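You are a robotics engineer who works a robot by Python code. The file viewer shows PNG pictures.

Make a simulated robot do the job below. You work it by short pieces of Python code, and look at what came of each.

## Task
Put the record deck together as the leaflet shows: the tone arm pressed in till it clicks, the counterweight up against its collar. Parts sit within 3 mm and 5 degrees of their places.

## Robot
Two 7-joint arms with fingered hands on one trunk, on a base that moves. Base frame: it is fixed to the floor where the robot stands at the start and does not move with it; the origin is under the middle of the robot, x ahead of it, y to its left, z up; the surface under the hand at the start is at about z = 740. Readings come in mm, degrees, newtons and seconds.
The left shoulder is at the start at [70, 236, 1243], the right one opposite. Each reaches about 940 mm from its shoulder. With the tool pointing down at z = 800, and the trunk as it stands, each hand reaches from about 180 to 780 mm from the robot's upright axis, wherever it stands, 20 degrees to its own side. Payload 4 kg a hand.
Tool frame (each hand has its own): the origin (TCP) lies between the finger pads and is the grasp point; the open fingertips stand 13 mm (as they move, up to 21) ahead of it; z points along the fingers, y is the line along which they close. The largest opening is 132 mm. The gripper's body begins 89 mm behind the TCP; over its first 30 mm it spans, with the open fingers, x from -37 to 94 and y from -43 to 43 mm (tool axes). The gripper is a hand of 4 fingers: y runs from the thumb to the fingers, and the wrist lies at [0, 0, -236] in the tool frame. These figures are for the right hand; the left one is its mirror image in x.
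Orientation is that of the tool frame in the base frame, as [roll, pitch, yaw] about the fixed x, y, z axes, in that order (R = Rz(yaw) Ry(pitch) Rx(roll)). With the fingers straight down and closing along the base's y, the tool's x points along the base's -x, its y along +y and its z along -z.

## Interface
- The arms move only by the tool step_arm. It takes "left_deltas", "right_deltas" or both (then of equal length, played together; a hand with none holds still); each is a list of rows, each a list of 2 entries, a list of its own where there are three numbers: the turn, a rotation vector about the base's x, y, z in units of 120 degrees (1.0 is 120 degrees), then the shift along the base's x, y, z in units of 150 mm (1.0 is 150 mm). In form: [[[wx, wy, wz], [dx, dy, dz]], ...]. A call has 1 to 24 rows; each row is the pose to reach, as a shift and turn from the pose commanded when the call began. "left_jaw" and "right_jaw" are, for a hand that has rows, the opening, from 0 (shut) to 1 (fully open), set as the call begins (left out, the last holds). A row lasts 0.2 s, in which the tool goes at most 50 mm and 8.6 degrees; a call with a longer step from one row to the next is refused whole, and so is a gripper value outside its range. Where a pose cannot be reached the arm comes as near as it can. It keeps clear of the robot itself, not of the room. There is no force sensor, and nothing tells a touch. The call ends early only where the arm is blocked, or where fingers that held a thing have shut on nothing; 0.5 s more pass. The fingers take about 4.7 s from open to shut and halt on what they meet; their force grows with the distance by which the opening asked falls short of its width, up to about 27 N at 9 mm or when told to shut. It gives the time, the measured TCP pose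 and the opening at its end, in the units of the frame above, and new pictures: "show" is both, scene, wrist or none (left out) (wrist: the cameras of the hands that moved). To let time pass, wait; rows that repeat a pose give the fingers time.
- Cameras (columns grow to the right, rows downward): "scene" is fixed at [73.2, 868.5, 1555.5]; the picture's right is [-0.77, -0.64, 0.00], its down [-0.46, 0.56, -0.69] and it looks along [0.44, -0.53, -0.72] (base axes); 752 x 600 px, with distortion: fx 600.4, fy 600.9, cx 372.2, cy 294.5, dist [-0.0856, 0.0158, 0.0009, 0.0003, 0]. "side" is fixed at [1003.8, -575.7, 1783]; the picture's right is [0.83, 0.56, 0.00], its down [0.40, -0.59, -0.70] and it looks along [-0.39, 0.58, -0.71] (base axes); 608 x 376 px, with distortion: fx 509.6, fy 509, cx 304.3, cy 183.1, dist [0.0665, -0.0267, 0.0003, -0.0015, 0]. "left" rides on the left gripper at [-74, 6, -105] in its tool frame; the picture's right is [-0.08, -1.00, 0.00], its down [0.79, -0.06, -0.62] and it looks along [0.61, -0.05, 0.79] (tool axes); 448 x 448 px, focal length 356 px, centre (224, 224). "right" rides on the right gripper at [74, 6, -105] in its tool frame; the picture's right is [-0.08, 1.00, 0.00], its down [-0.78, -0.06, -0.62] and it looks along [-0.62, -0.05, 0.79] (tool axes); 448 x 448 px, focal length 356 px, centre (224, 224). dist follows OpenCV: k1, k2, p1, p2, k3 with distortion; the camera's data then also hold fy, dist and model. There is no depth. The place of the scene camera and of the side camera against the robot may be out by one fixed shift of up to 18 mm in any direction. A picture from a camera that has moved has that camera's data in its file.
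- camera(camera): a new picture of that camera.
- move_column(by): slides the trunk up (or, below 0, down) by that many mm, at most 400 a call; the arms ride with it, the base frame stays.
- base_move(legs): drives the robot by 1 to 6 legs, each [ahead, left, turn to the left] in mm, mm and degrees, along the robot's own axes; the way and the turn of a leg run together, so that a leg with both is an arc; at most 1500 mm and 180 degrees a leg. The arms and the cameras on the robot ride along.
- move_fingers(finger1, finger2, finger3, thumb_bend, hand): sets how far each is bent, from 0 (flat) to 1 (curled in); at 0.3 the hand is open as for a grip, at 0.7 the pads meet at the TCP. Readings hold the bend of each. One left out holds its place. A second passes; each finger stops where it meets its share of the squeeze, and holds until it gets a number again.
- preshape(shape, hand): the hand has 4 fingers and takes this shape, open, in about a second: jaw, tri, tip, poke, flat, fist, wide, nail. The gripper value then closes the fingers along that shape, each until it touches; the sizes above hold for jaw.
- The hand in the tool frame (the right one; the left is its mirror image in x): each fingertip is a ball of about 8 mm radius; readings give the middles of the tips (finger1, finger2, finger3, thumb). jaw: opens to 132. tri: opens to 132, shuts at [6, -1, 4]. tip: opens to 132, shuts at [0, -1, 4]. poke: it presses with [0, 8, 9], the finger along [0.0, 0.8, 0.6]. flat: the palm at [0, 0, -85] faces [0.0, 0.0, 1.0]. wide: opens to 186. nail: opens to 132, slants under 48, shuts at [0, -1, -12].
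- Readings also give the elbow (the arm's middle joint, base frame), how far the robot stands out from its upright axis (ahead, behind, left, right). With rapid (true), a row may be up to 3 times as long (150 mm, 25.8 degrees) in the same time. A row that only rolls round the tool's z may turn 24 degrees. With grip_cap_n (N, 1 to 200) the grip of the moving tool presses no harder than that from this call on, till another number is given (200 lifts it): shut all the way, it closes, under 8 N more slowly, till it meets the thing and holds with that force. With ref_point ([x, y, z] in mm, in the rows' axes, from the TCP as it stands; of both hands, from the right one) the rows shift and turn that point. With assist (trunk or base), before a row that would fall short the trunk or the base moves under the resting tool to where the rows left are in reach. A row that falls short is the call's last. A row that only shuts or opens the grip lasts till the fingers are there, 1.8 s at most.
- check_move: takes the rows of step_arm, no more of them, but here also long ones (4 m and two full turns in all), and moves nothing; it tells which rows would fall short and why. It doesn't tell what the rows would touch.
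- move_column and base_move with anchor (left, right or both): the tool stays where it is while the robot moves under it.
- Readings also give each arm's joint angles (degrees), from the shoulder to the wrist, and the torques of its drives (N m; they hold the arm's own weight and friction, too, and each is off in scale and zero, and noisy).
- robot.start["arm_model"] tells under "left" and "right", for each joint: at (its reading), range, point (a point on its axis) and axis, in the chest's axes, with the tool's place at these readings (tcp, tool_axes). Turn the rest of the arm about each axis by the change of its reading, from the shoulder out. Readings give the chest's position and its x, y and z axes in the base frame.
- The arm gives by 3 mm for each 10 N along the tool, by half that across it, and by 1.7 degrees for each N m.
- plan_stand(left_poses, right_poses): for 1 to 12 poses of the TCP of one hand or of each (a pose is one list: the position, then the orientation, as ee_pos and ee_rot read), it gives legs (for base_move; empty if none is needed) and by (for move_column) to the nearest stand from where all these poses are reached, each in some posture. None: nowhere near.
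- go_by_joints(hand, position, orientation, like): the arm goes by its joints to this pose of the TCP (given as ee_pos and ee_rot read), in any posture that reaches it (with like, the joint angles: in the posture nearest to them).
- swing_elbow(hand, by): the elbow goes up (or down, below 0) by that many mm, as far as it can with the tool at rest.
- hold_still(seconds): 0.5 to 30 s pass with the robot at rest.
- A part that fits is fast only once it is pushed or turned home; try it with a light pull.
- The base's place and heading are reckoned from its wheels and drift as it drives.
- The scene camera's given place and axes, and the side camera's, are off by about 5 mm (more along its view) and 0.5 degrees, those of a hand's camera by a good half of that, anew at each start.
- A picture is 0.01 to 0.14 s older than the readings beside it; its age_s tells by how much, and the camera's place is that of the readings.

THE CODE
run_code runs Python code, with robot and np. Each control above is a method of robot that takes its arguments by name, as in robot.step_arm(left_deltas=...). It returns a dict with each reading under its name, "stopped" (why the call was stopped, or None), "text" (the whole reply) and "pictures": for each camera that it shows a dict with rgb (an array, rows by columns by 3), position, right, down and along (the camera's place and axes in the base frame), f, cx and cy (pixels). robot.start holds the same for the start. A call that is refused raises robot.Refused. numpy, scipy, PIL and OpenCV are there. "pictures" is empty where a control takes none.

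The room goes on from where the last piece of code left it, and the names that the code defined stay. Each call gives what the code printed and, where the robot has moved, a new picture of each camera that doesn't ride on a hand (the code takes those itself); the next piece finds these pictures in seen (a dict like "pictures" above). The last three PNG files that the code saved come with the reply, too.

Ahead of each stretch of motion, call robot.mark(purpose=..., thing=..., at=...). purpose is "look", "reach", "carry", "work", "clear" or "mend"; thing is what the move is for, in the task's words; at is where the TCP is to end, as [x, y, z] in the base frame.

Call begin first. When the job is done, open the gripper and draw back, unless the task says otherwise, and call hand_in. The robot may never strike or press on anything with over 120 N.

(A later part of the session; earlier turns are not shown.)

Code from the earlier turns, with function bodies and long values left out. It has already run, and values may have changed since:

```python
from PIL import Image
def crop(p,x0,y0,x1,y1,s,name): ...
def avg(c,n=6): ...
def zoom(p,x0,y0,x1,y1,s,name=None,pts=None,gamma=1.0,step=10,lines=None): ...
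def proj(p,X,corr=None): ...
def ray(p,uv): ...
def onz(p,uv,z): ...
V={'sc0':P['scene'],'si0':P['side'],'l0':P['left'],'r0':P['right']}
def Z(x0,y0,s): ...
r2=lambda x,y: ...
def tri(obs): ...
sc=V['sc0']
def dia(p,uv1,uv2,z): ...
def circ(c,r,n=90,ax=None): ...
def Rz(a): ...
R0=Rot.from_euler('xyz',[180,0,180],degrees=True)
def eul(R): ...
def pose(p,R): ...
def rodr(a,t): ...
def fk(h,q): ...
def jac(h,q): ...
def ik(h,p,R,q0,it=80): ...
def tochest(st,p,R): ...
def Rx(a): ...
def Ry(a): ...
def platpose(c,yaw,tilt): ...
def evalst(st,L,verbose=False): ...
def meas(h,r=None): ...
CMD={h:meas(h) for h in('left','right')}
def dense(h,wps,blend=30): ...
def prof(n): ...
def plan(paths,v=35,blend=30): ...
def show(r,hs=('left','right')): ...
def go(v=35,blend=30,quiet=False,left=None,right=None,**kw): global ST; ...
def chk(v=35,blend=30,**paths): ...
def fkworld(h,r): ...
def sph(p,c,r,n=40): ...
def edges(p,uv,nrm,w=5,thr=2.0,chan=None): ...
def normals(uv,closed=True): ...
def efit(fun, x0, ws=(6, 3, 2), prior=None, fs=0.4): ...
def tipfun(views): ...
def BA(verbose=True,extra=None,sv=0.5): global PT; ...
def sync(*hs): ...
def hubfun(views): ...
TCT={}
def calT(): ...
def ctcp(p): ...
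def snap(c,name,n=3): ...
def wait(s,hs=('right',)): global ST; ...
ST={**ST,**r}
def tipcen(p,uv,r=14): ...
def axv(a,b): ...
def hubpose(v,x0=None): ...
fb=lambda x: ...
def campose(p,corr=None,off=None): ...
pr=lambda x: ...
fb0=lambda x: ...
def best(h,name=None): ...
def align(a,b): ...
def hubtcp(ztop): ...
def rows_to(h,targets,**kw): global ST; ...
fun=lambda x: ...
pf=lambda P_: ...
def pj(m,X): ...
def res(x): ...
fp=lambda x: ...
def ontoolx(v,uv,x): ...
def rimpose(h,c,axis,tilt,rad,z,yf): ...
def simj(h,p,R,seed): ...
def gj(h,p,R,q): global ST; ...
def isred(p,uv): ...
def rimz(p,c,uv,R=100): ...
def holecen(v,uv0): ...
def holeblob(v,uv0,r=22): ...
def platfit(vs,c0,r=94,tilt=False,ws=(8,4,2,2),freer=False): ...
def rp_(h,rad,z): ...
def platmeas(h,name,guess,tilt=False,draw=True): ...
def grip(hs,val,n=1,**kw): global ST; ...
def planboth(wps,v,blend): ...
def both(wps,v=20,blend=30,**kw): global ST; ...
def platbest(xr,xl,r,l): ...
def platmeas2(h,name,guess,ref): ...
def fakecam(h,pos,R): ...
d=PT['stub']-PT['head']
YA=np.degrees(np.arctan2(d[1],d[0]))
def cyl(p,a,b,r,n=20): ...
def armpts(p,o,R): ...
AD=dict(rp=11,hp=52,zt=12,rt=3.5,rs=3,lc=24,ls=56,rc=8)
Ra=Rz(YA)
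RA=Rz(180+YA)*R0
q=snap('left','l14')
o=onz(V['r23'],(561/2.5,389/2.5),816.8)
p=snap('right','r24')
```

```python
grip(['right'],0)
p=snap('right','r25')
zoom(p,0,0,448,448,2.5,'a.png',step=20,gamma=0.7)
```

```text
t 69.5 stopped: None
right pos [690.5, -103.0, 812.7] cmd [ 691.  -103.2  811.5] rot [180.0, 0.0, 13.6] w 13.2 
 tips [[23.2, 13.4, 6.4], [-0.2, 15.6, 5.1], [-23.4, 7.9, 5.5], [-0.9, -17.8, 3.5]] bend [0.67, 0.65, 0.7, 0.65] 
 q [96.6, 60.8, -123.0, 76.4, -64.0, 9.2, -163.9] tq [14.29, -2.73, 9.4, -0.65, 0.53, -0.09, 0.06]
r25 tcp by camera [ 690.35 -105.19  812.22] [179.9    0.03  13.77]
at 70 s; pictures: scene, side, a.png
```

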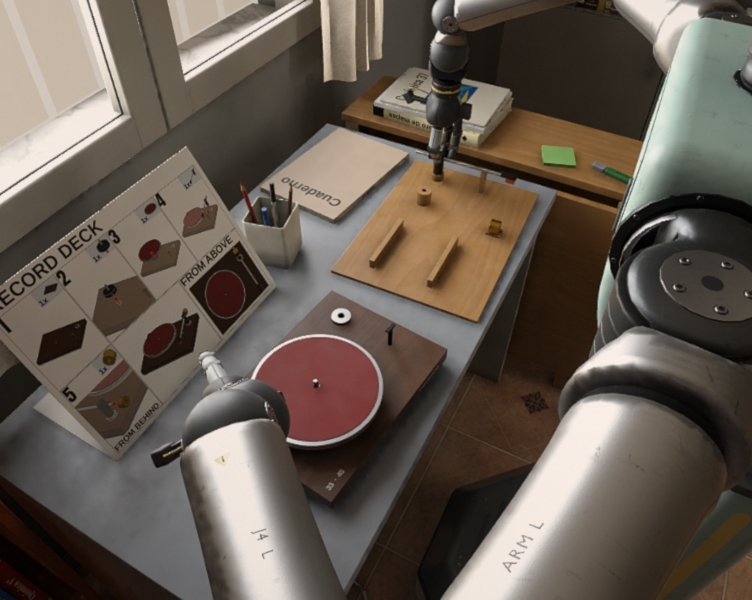

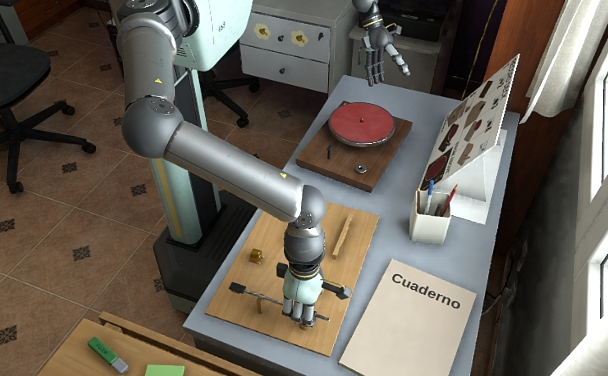

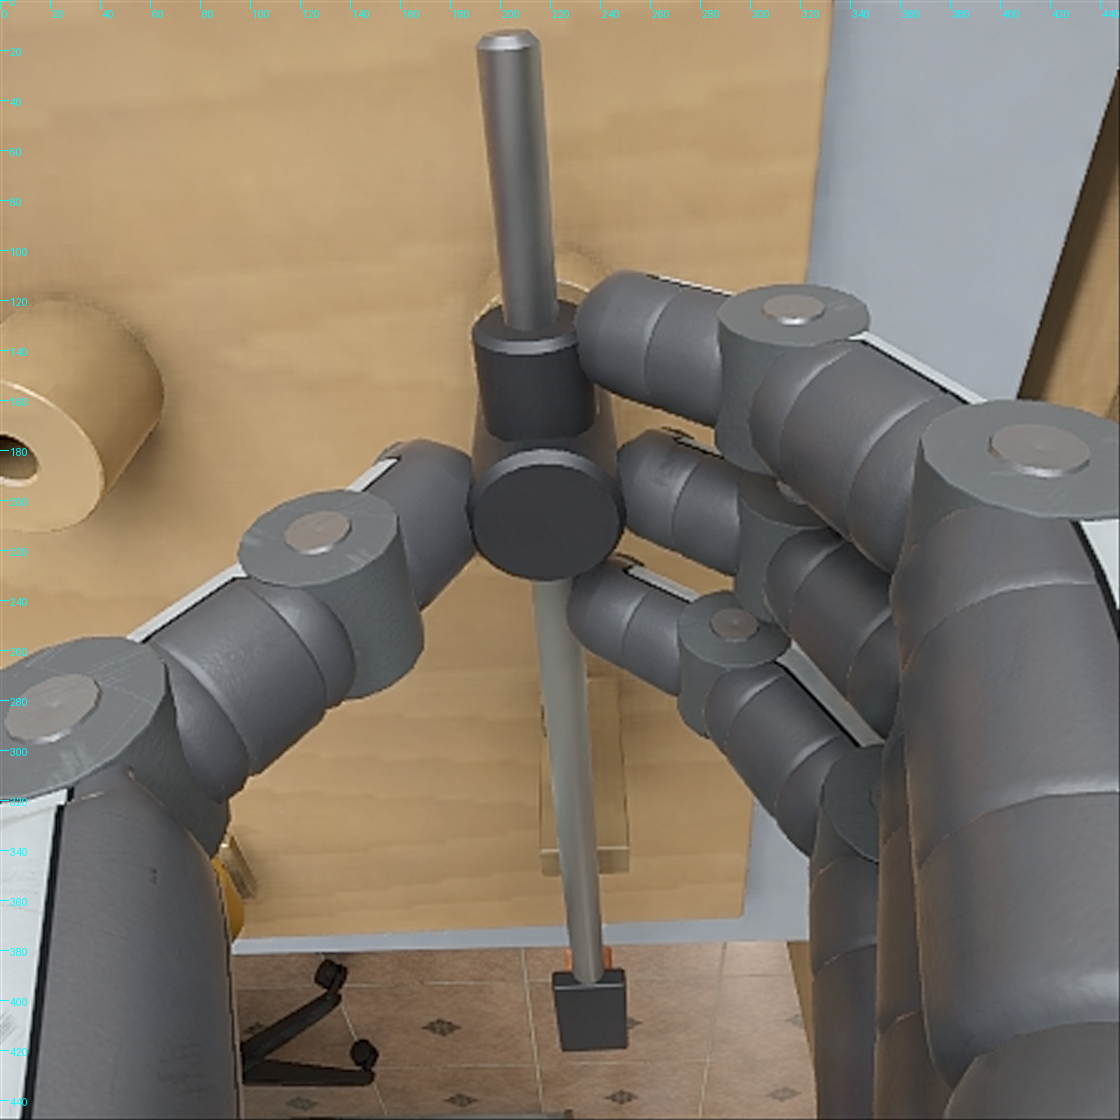

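```python
YS=5.55;RS=Rz(180+YS)*R0
robot.mark(purpose='carry',thing='tone arm',at=[560,371,829])
c=CMD['right'][0]
go(v=10,right=[(c+[0,0,38],RA)])
p=snap('right','r26');s=snap('scene','sc6');q=snap('left','l15');s2=snap('side','si8')
zoom(s,405,115,525,200,9,'c.png',gamma=0.7)
if 9<ST['right_grip_width']<17:
    go(v=36,blend=40,right=[(c+[-10,40,75],RA),([566,340,872],RS)])
p=snap('right','r27');s=snap('scene','sc7');q=snap('left','l16');s2=snap('side','si9')
zoom(p,0,0,448,448,2.5,'a.png',step=20,gamma=0.7,pts=proj(p,circ([560.2,371.4,783.8],17,30)))
zoom(q,190,220,400,420,5.5,'b.png',gamma=0.7)
```

```text
t 71.3 stopped: None
right pos [690.9, -104.8, 851.1] cmd [ 691.  -103.2  849.5] rot [-179.9, -0.1, 13.9] w 13.5 
 tips [[22.8, 12.9, 5.0], [-0.2, 15.6, 5.1], [-23.4, 7.9, 5.5], [-0.7, -17.6, 3.1]] bend [0.67, 0.65, 0.7, 0.65] 
 q [101.4, 62.5, -121.8, 78.8, -69.4, 9.3, -164.3] tq [13.39, -4.53, 9.33, -2.4, 0.33, -0.12, -0.02]
r26 tcp by camera [ 690.99 -103.65  850.25] [-179.93   -0.03   13.77]
l15 tcp by camera [490.05 661.24 900.95] [-142.04   -0.27 -111.07]
t 75.0 stopped: None
right pos [566.6, 340.7, 873.1] cmd [566. 340. 872.] rot [-179.9, 0.2, 5.5] w 13.5 
 tips [[22.8, 12.9, 5.0], [-0.2, 15.6, 5.1], [-23.4, 7.9, 5.5], [-1.0, -17.8, 3.0]] bend [0.67, 0.65, 0.7, 0.64] 
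 q [100.3, 16.1, -113.2, 97.9, -68.4, 7.0, -91.4] tq [17.26, -0.88, 9.76, -0.8, 0.31, -0.35, 0.18]
r27 tcp by camera [566.33 341.52 871.86] [-179.91    0.28    5.53]
l16 tcp by camera [489.27 661.73 899.51] [-141.96   -0.32 -111.23]
at 75 s; pictures: scene, side, c.png, a.png, b.png
```

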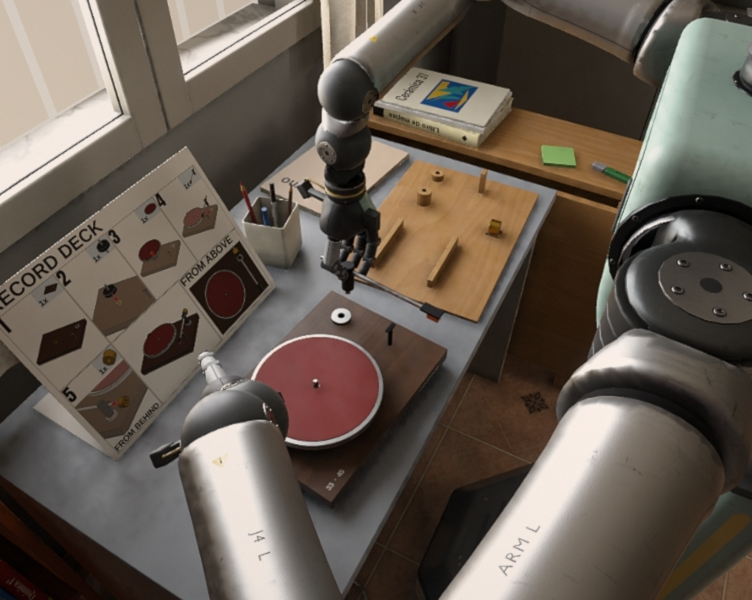

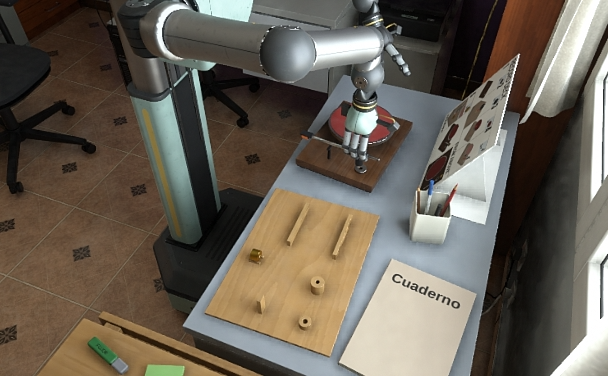

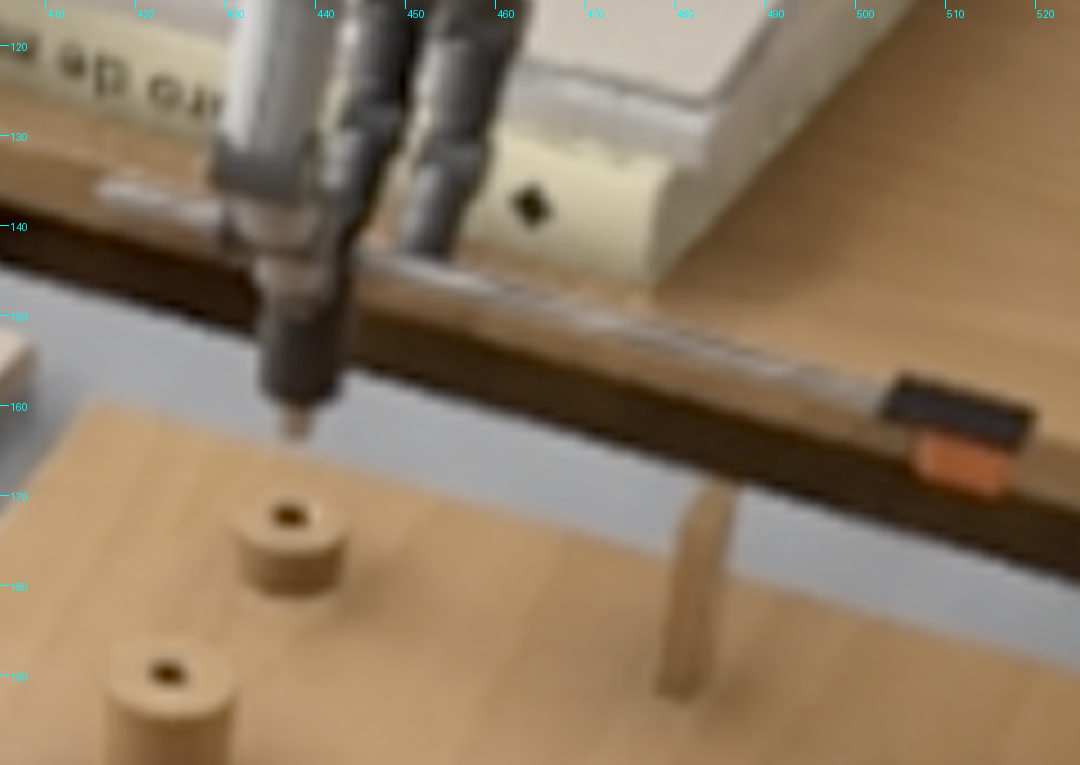

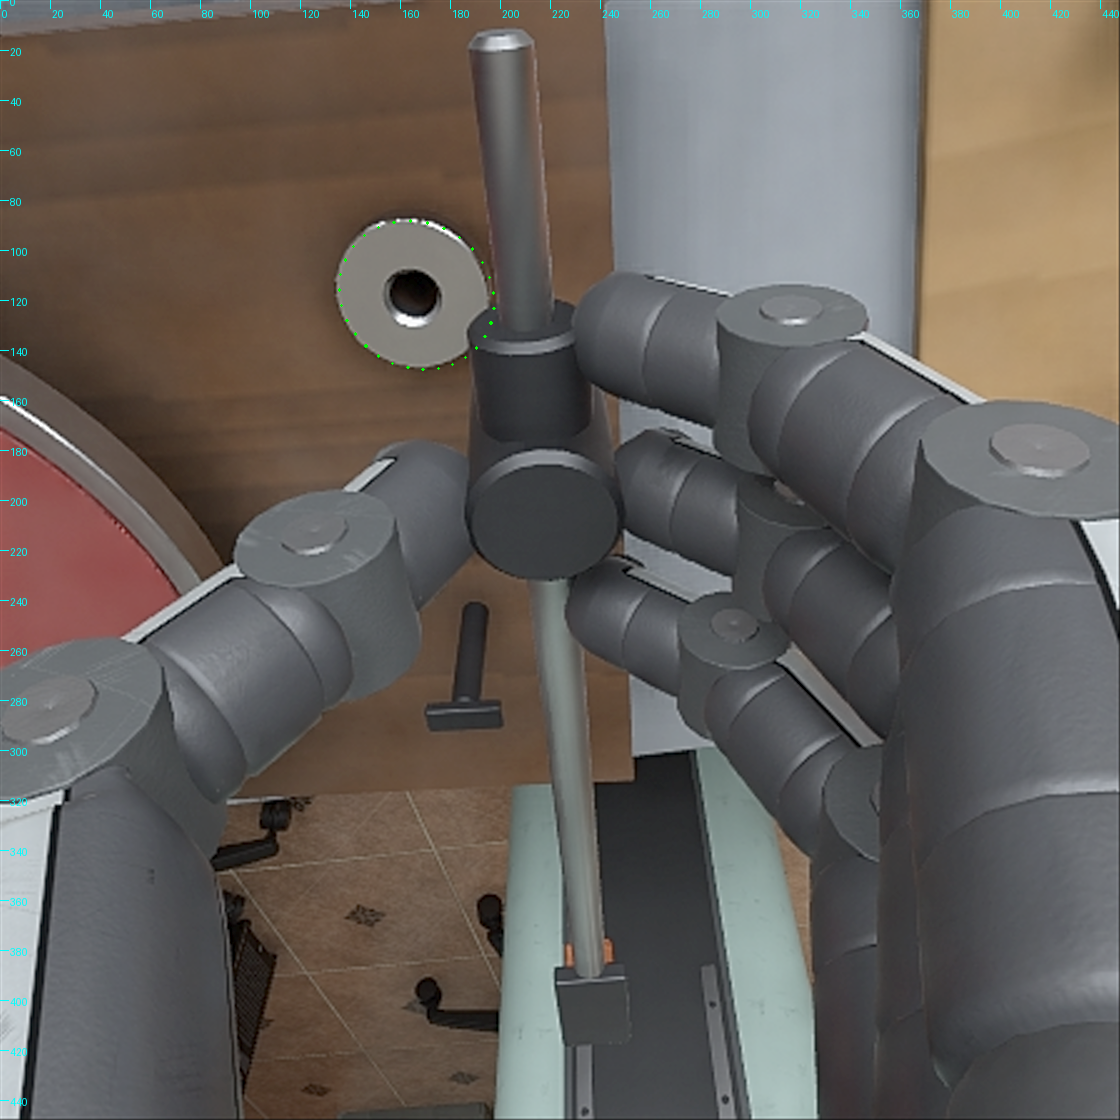

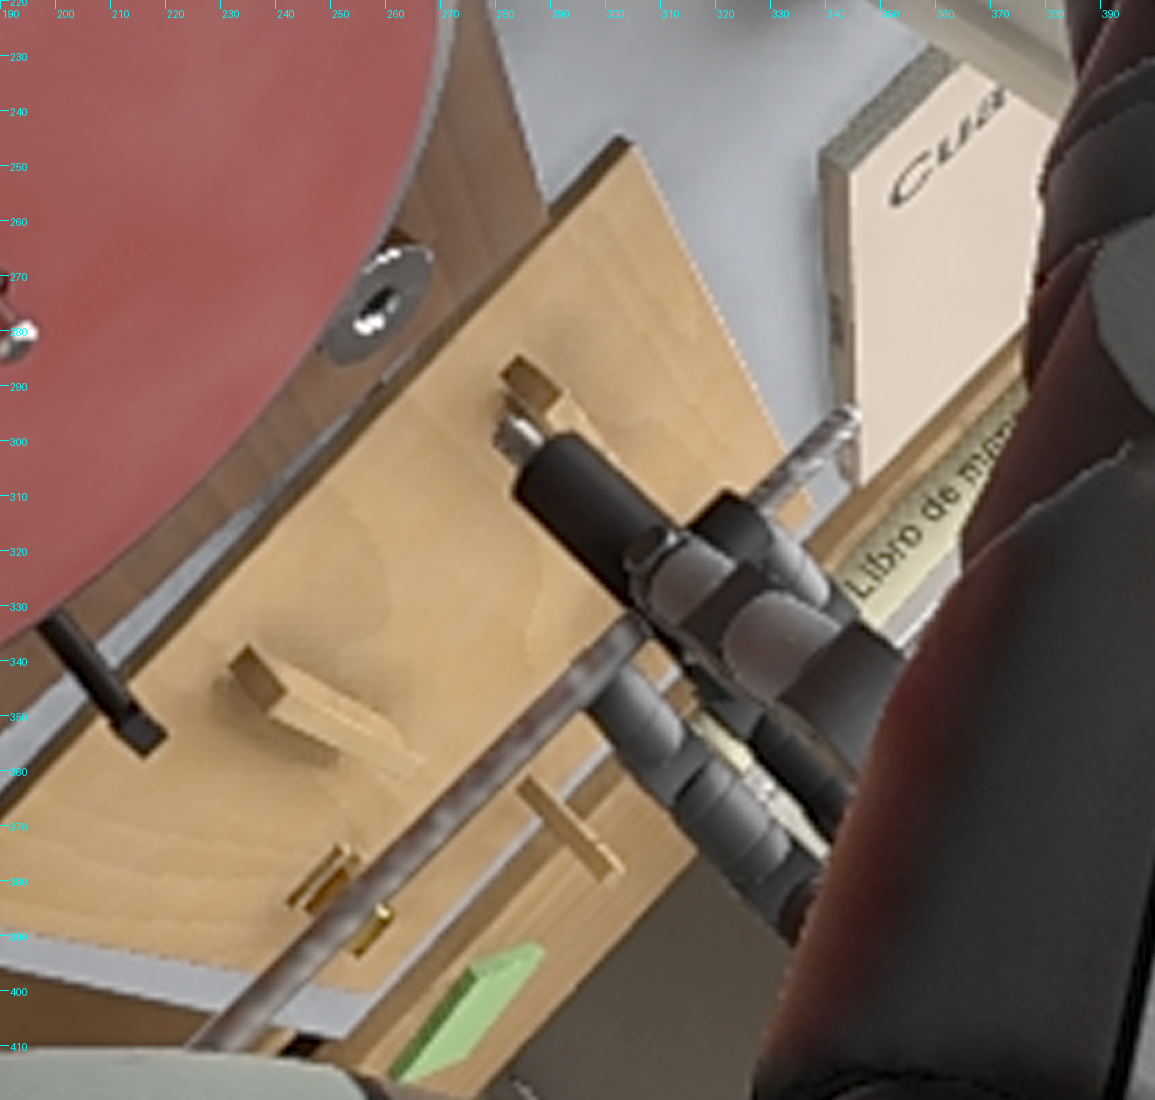

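```python
im=Image.new('RGB',(1440,1120))
im.paste(zoom(V['r24'],175,105,265,245,8,gamma=0.5),(0,0));im.paste(zoom(V['r27'],175,105,265,245,8,gamma=0.5),(720,0));im.save('a.png')
zoom(V['sc7'],310,240,450,350,8,'b.png',gamma=0.6)
zoom(V['si9'],300,120,390,185,12,'c.png',gamma=0.6)
```

```text
at 75 s; pictures: a.png, b.png, c.png
```

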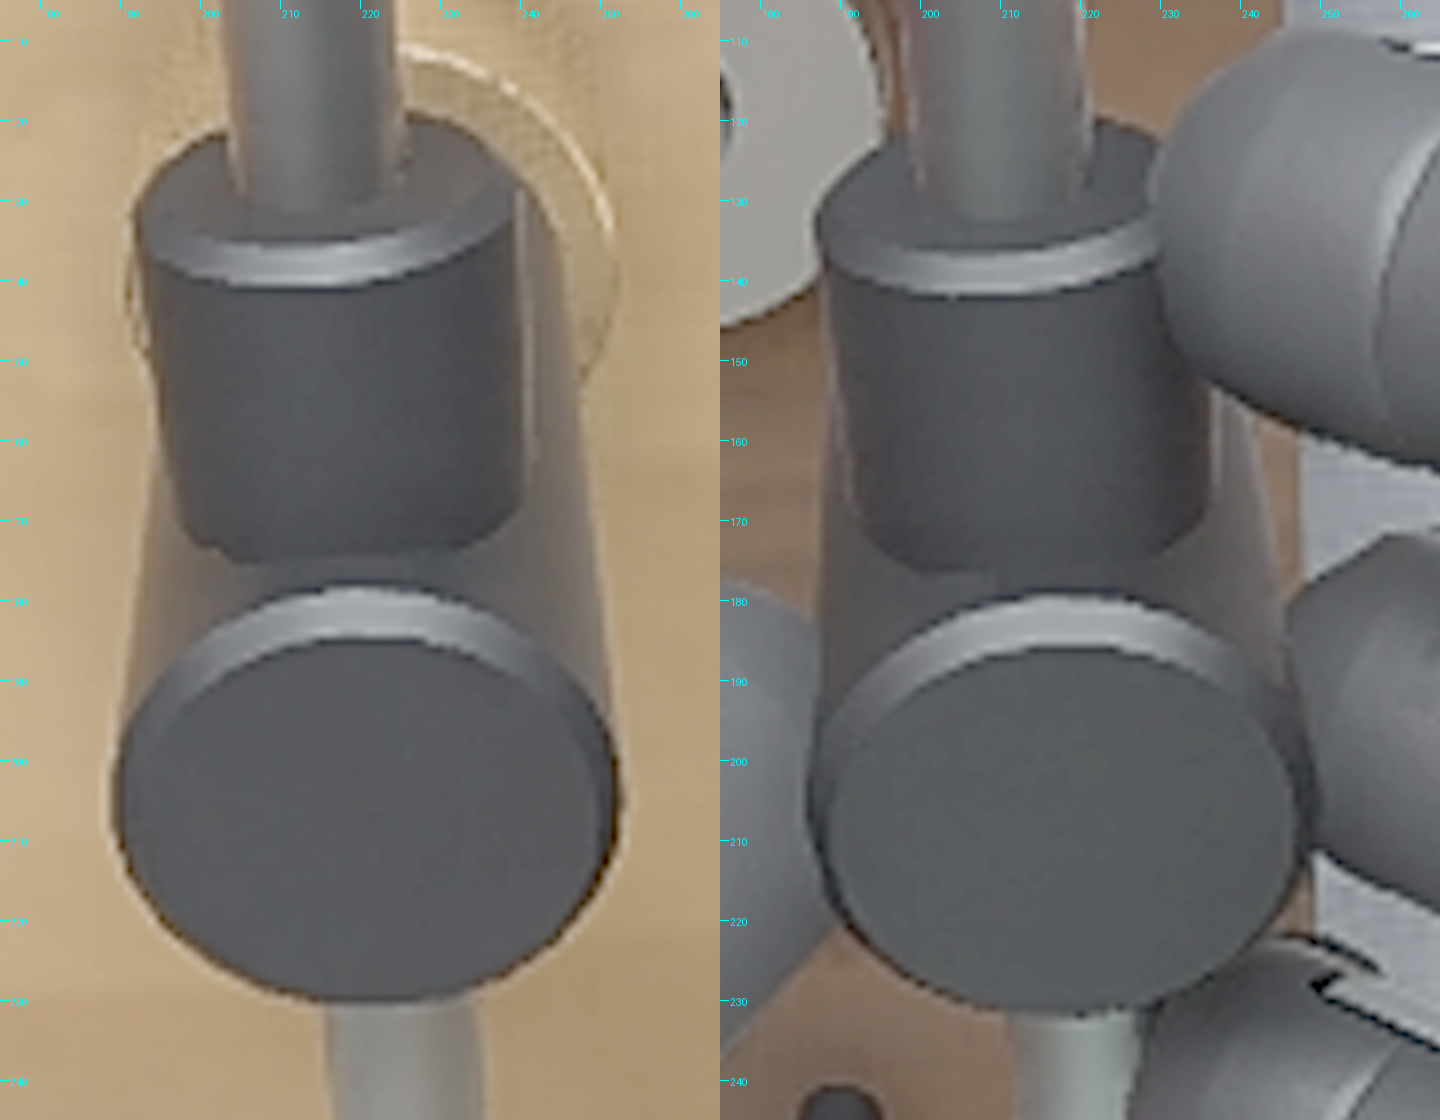

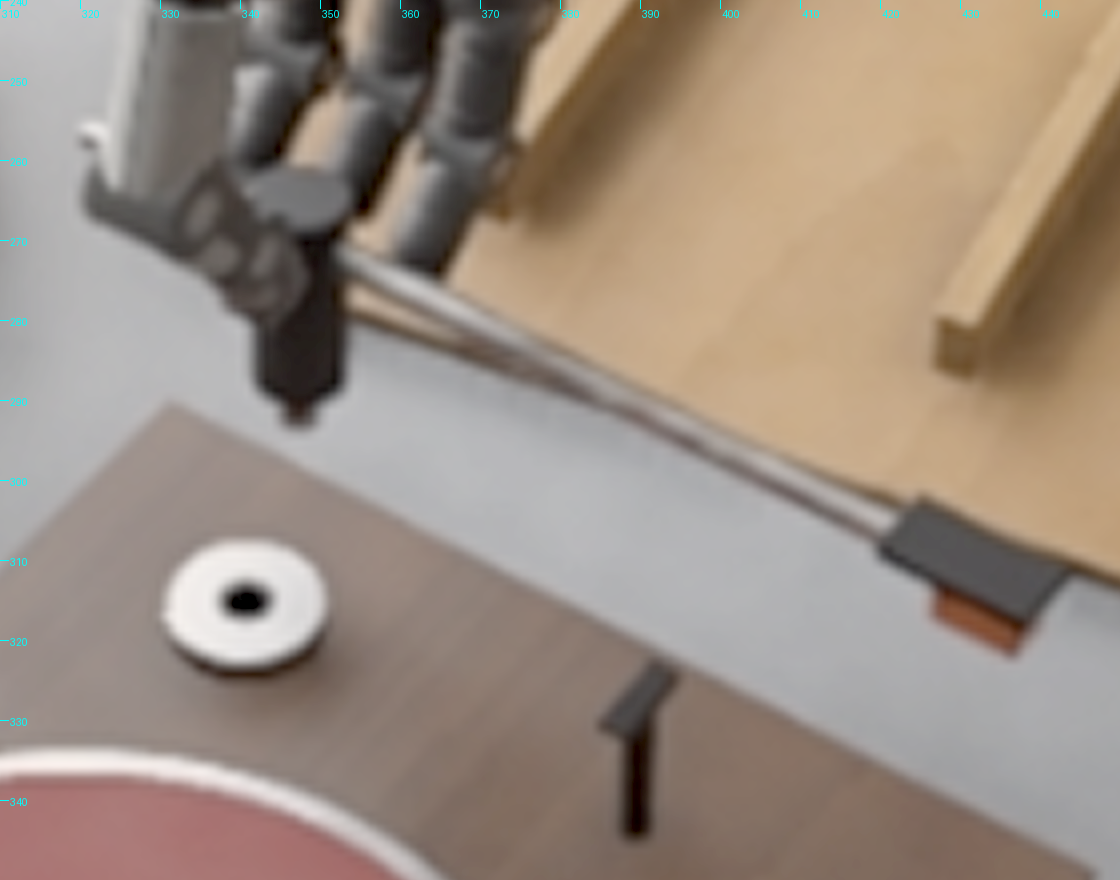

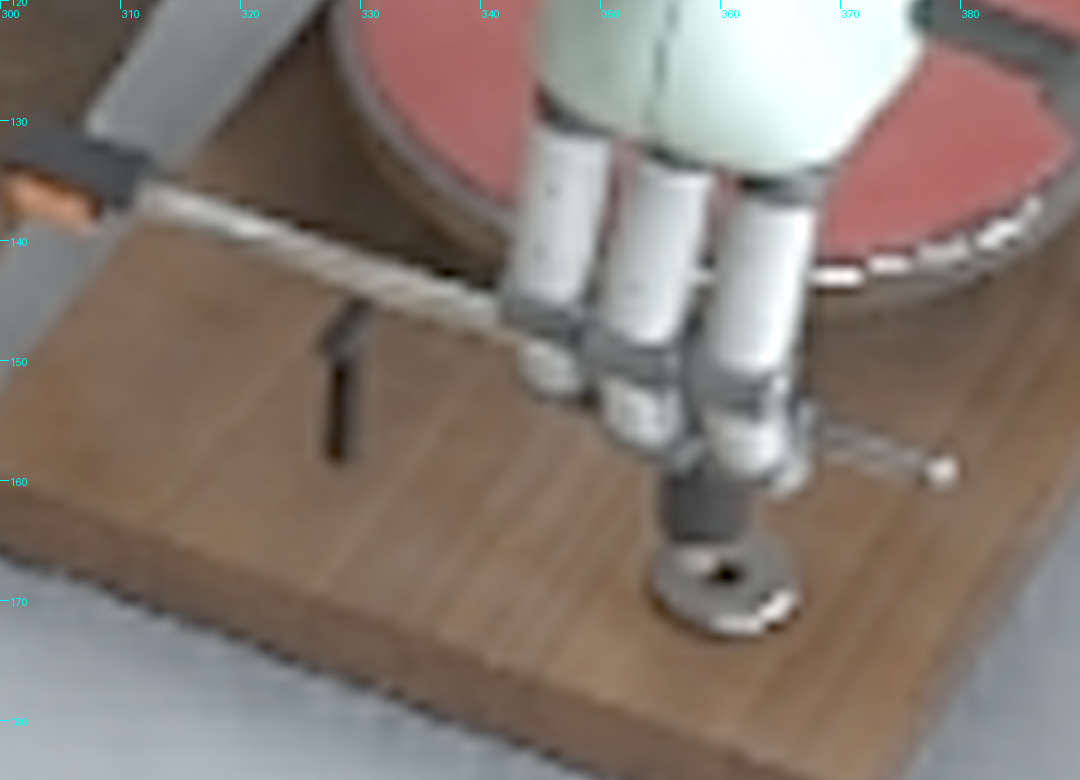

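```python
def arc(c,r,u,v,a0,a1,n=25):
    t=np.radians(np.linspace(a0,a1,n));return np.array(c)+r*(np.outer(np.cos(t),u)+np.outer(np.sin(t),v))
def armcurves(p,o,R,d,held=False):
    ch,zt,rc,lc,rs,ls,rt,xe,hw=d;rp=11
    T=lambda x:o+R.apply(x);X,Y,Zz=R.as_matrix().T
    C=[arc(o,rp-ch,X,Y,-45,45),arc(o,rp-ch,X,Y,135,225),arc(T([0,0,-ch]),rp,X,Y,-40,40),arc(T([lc-1,0,-zt]),rc,Zz,Y,-50,50),arc(T([ls-1,0,-zt]),rs,Zz,Y,-50,50,10)]
    C+=cyl(p,T([0,0,-14]),T([0,0,-30]),rp,30)+cyl(p,T([lc+5,0,-zt]),T([ls-3,0,-zt]),rs,20)+cyl(p,T([-45,0,-zt]),T([-130,0,-zt]),rt,25)
    ln=lambda a,b,n=12:T(np.array(a)+np.outer(np.linspace(0,1,n),np.array(b)-np.array(a)))
    zh=-zt+4.5
    C+=[ln([-xe,-6,zh],[-xe,6,zh]),ln([-xe+4,hw,zh],[-xe+28,hw,zh]),ln([-xe+4,-hw,zh],[-xe+28,-hw,zh])]
    return [dict(p=p,uv=proj(p,c),closed=False) for c in C]
d0=np.array([1.2,11.3,7.5,24.5,3.5,56,4,177,8.5])
def RR(yaw,x): return Rz(yaw+x[2])*Ry(x[1])*Rx(x[0])
o23=np.array([691.3,-102.65,816.8]);o24=onz(V['r24'],(221,208.7),816.3)
def fun(x): return armcurves(V['r23'],x[:3],RR(YA,x[6:9]),x[9:])+armcurves(V['r24'],x[3:6],RR(YA,x[6:9]),x[9:])
xa=efit(fun,np.r_[o23,o24,0,0,0,d0],ws=(5,3,2,2),prior=lambda x:np.r_[(x[9:]-d0)*0.3,(x[:3]-x[3:6])*0.3]);print(xa)
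DA=xa[9:]
def armfit(v,yaw,x0=None):
    p=V[v];tp,tR=p['tcp']
    if x0 is None: x0=np.r_[onz(p,(217.7,210),tp[2]+5),0,0,0]
    x=efit(lambda x:armcurves(p,x[:3],RR(yaw,x[3:]),DA),x0,ws=(5,3,2,2));return x
xb=armfit('r27',YS,np.r_[onz(V['r27'],(217.7,210),V['r27']['tcp'][0][2]+xa[5]-V['r24']['tcp'][0][2]),2.5,0,-0.4]);print(xb)
im=Image.new('RGB',(1080,1290))
for i,(v,c) in enumerate([('r23',fun(xa)[:14]),('r24',fun(xa)[14:]),('r27',armcurves(V['r27'],xb[:3],RR(YS,xb[3:]),DA))]):
    im.paste(zoom(V[v],165,0,285,430,3,gamma=0.6,step=20,pts=np.concatenate([k['uv'][::2] for k in c])),(360*i,0))
im.save('a.png')
def sockfit(v,z=783.8,c0=(560.2,371.4)):
    p=V[v];return efit(lambda x:[dict(p=p,uv=proj(p,circ([x[0],x[1],z],x[2],60)),chan=[-1,-1,-1])],[c0[0],c0[1],16.5],ws=(3,2,2))
for v in('r11','r27','sc7'): print(v,sockfit(v))
Rb=RR(YS,xb[3:]);print('pin tip',xb[:3]+Rb.apply([0,0,-64]))
for v,box,sca,n in(('sc7',(310,240,450,350),8,'b.png'),('l16',(230,240,370,380),8,'c.png')):
    p=V[v];off=np.r_[sockfit('sc7')[:2]-sockfit('r27')[:2],0] if v=='sc7' else np.zeros(3)
    o=xb[:3]+off
    pts=np.concatenate([armpts(p,o,Rb),circ(o+Rb.apply([0,0,-64]),3,12),circ(np.r_[sockfit('r27')[:2],783.8]+off,16.5,30)])
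    zoom(p,*box,sca,n,gamma=0.6,pts=proj(p,pts))
```

```text
efit n 604 median abs 0.24
[ 690.56 -102.75  816.14  691.64 -101.39  814.5     0.37    0.99   -0.18    1.21   12.92    8.31   23.9     3.45   56.21    3.86  173.45    8.78]
efit n 296 median abs 0.26
[567.23 341.81 876.29   3.18   0.88  -0.47]
efit n 60 median abs 0.04
r11 [559.88 370.67  16.76]
efit n 56 median abs 0.26
r27 [560.89 372.32  16.82]
efit n 60 median abs 0.02
sc7 [560.02 372.11  17.13]
pin tip [565.93 345.25 812.4 ]
efit n 60 median abs 0.02
efit n 56 median abs 0.26
efit n 56 median abs 0.26
efit n 56 median abs 0.26
at 75 s; pictures: a.png, b.png, c.png
```

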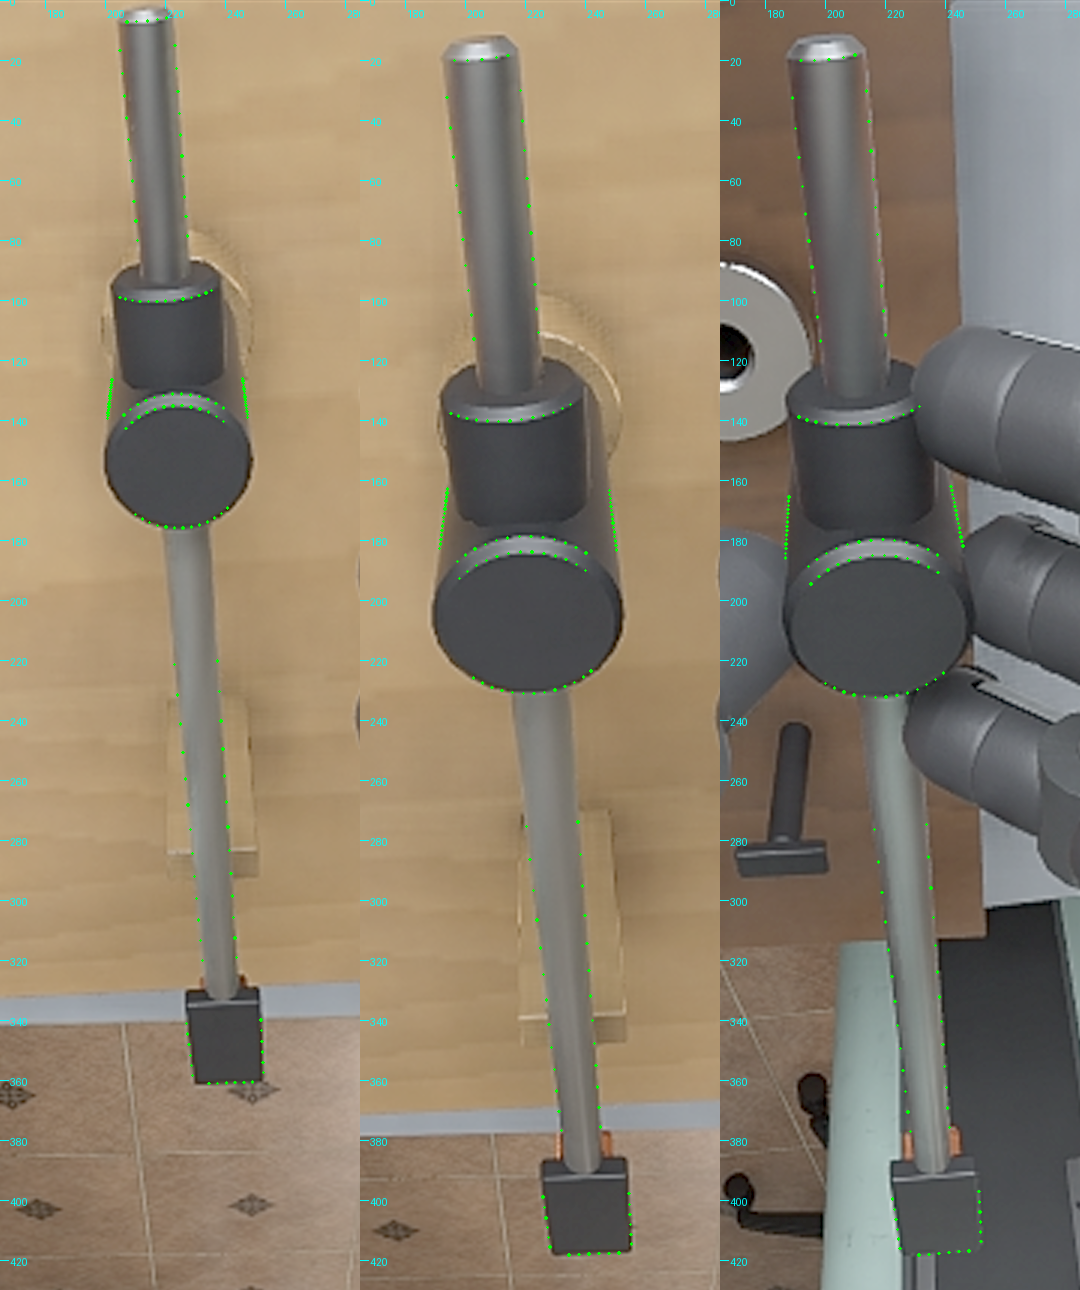

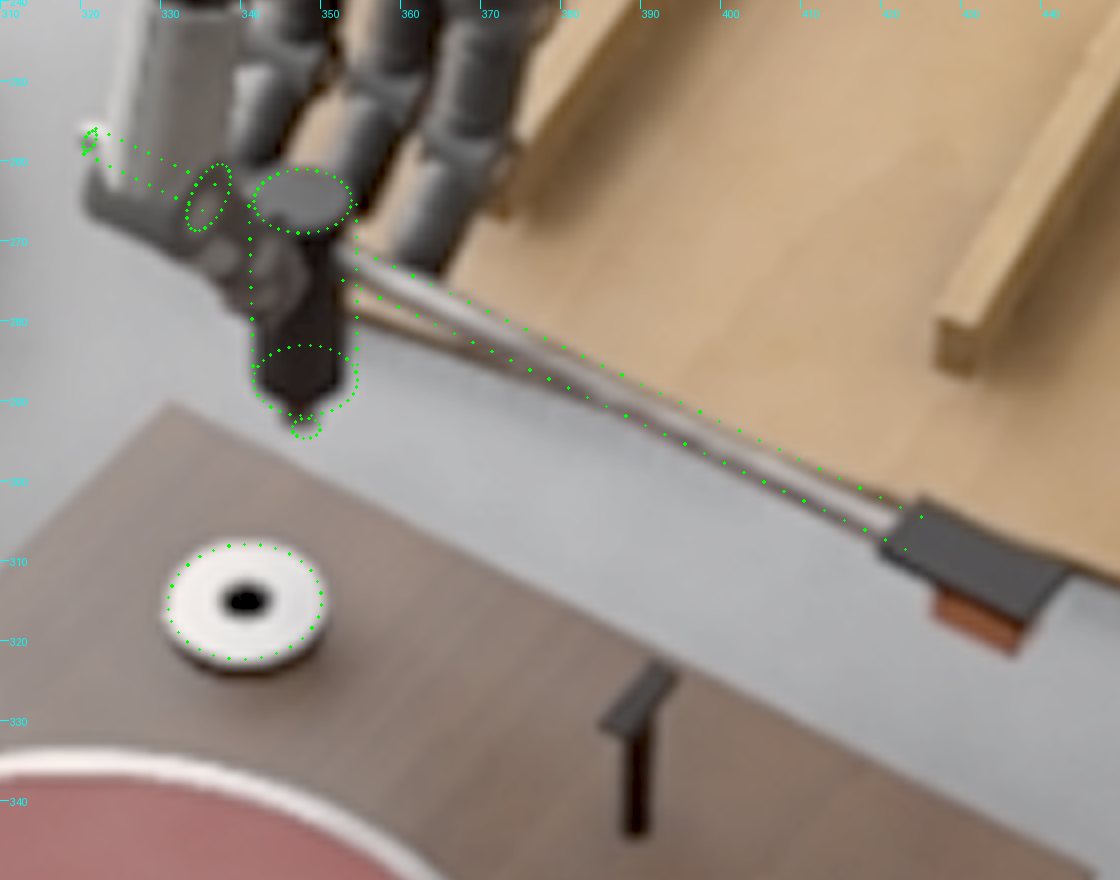

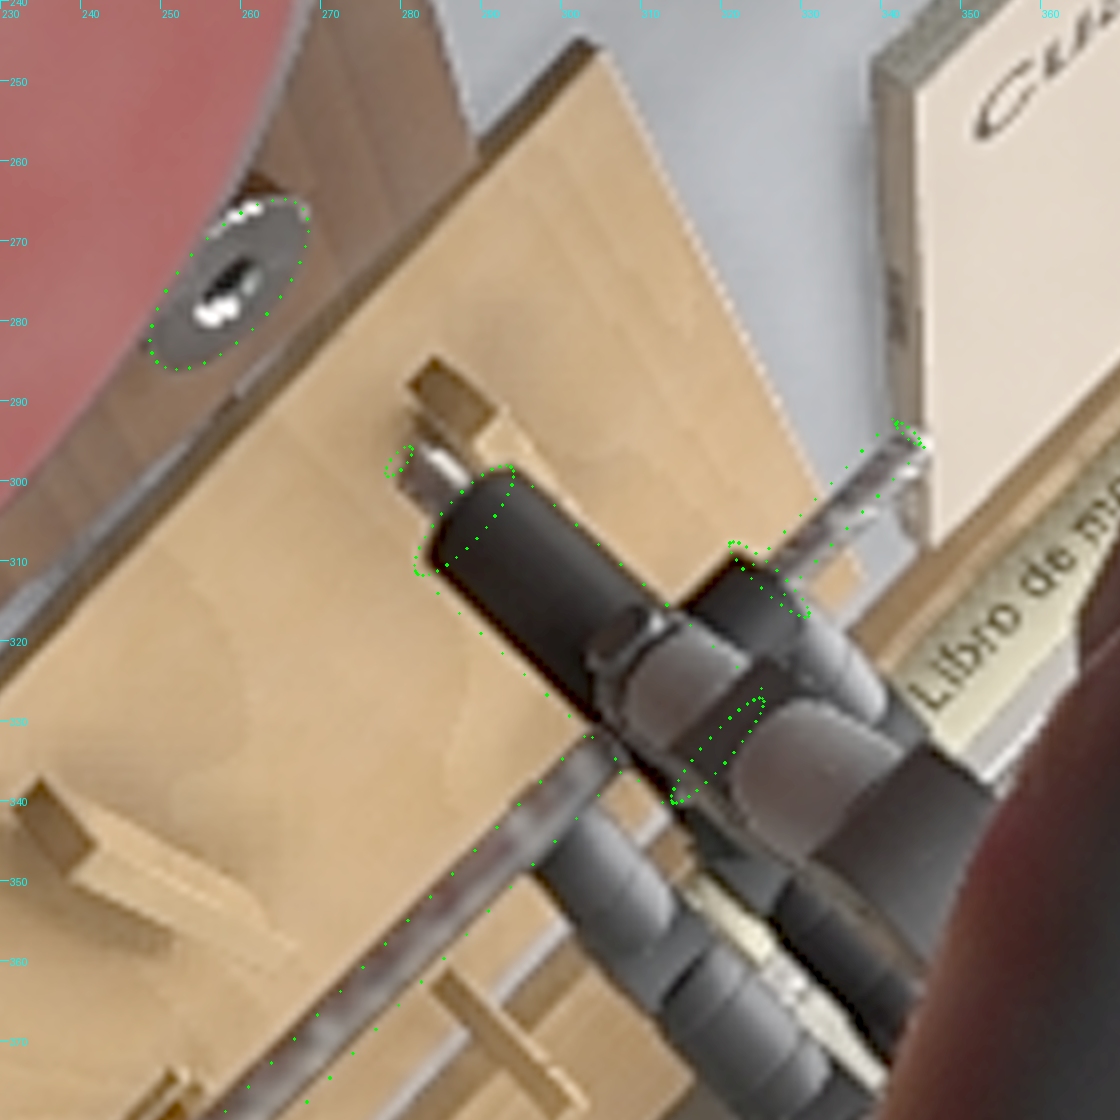

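```python
AD.update(zt=12,rc=8,rs=3.5,rt=3.9,lc=24)
tp,tR=V['r27']['tcp'];Rb=RR(YS,[3.0,0.1,-0.47]);ob=np.array([567.4,341.8,877.2])
A_o=tR.inv().apply(ob-tp);A_R=tR.inv()*Rb;print(A_o)
RS2=Rz(YS)*A_R.inv()
SOCK=np.array([560.9,372.0,783.8])
def armtcp(zbot): return np.r_[SOCK[:2],zbot+50]-RS2.apply(A_o)
print(eul(RS2),armtcp(783.8))
CMD['right']=(CMD['right'][0]+[0.3,0.4,0.2],tR)
go(v=10,blend=8,right=[(armtcp(816),RS2),(armtcp(802),RS2)])
def armview(tag):
    p=snap('right','r'+tag);s=snap('scene','sc'+tag);q=snap('left','l'+tag)
    bp,bR=best('right','r'+tag);o=bp+bR.apply(A_o);R=bR*A_R
    print('by readings: post top',o,'pin tip',o+R.apply([0,0,-63.5]),np.round(R.as_euler('xyz',degrees=True),2))
    zoom(p,0,0,448,448,2.5,'a.png',step=20,gamma=0.7,pts=proj(p,circ(SOCK,16.8,30)))
    zoom(s,305,260,425,370,9,'b.png',gamma=0.6,pts=proj(s,[[560.02,372.11,783.8+z] for z in range(0,70,5)]))
    zoom(q,195,245,345,395,7,'c.png',gamma=0.6,pts=proj(q,[SOCK+[0,0,z] for z in range(0,70,5)])+[258.3,275.7]-proj(q,SOCK))
armview('28')
```

```text
[ 1.07 -0.18 -5.35]
[177.09191573564286, 0.20241154491834407, 5.988178050209386] [559.87 371.43 828.47]
t 77.4 stopped: None
right pos [559.2, 370.1, 846.8] cmd [559.9 371.4 846.7] rot [177.2, -0.1, 6.0] w 13.3 
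 tips [[23.4, 12.2, 5.1], [0.7, 15.0, 4.9], [-23.4, 7.9, 5.5], [0.0, -18.0, 4.9]] bend [0.67, 0.66, 0.7, 0.65] 
 q [97.4, 8.4, -114.5, 91.2, -69.2, 6.6, -90.6] tq [18.07, 0.15, 9.6, -0.81, 0.24, -0.39, 0.15]
r28 tcp by camera [560.82 369.87 847.64] [177.24  -0.07   5.8 ]
l28 tcp by camera [489.09 662.2  899.15] [-141.96   -0.35 -111.21]
by readings: post top [561.02 370.54 852.56] pin tip [561.32 370.71 789.06] [ 0.13 -0.29  5.46]
at 77 s; pictures: scene, side, a.png, b.png, c.png
```

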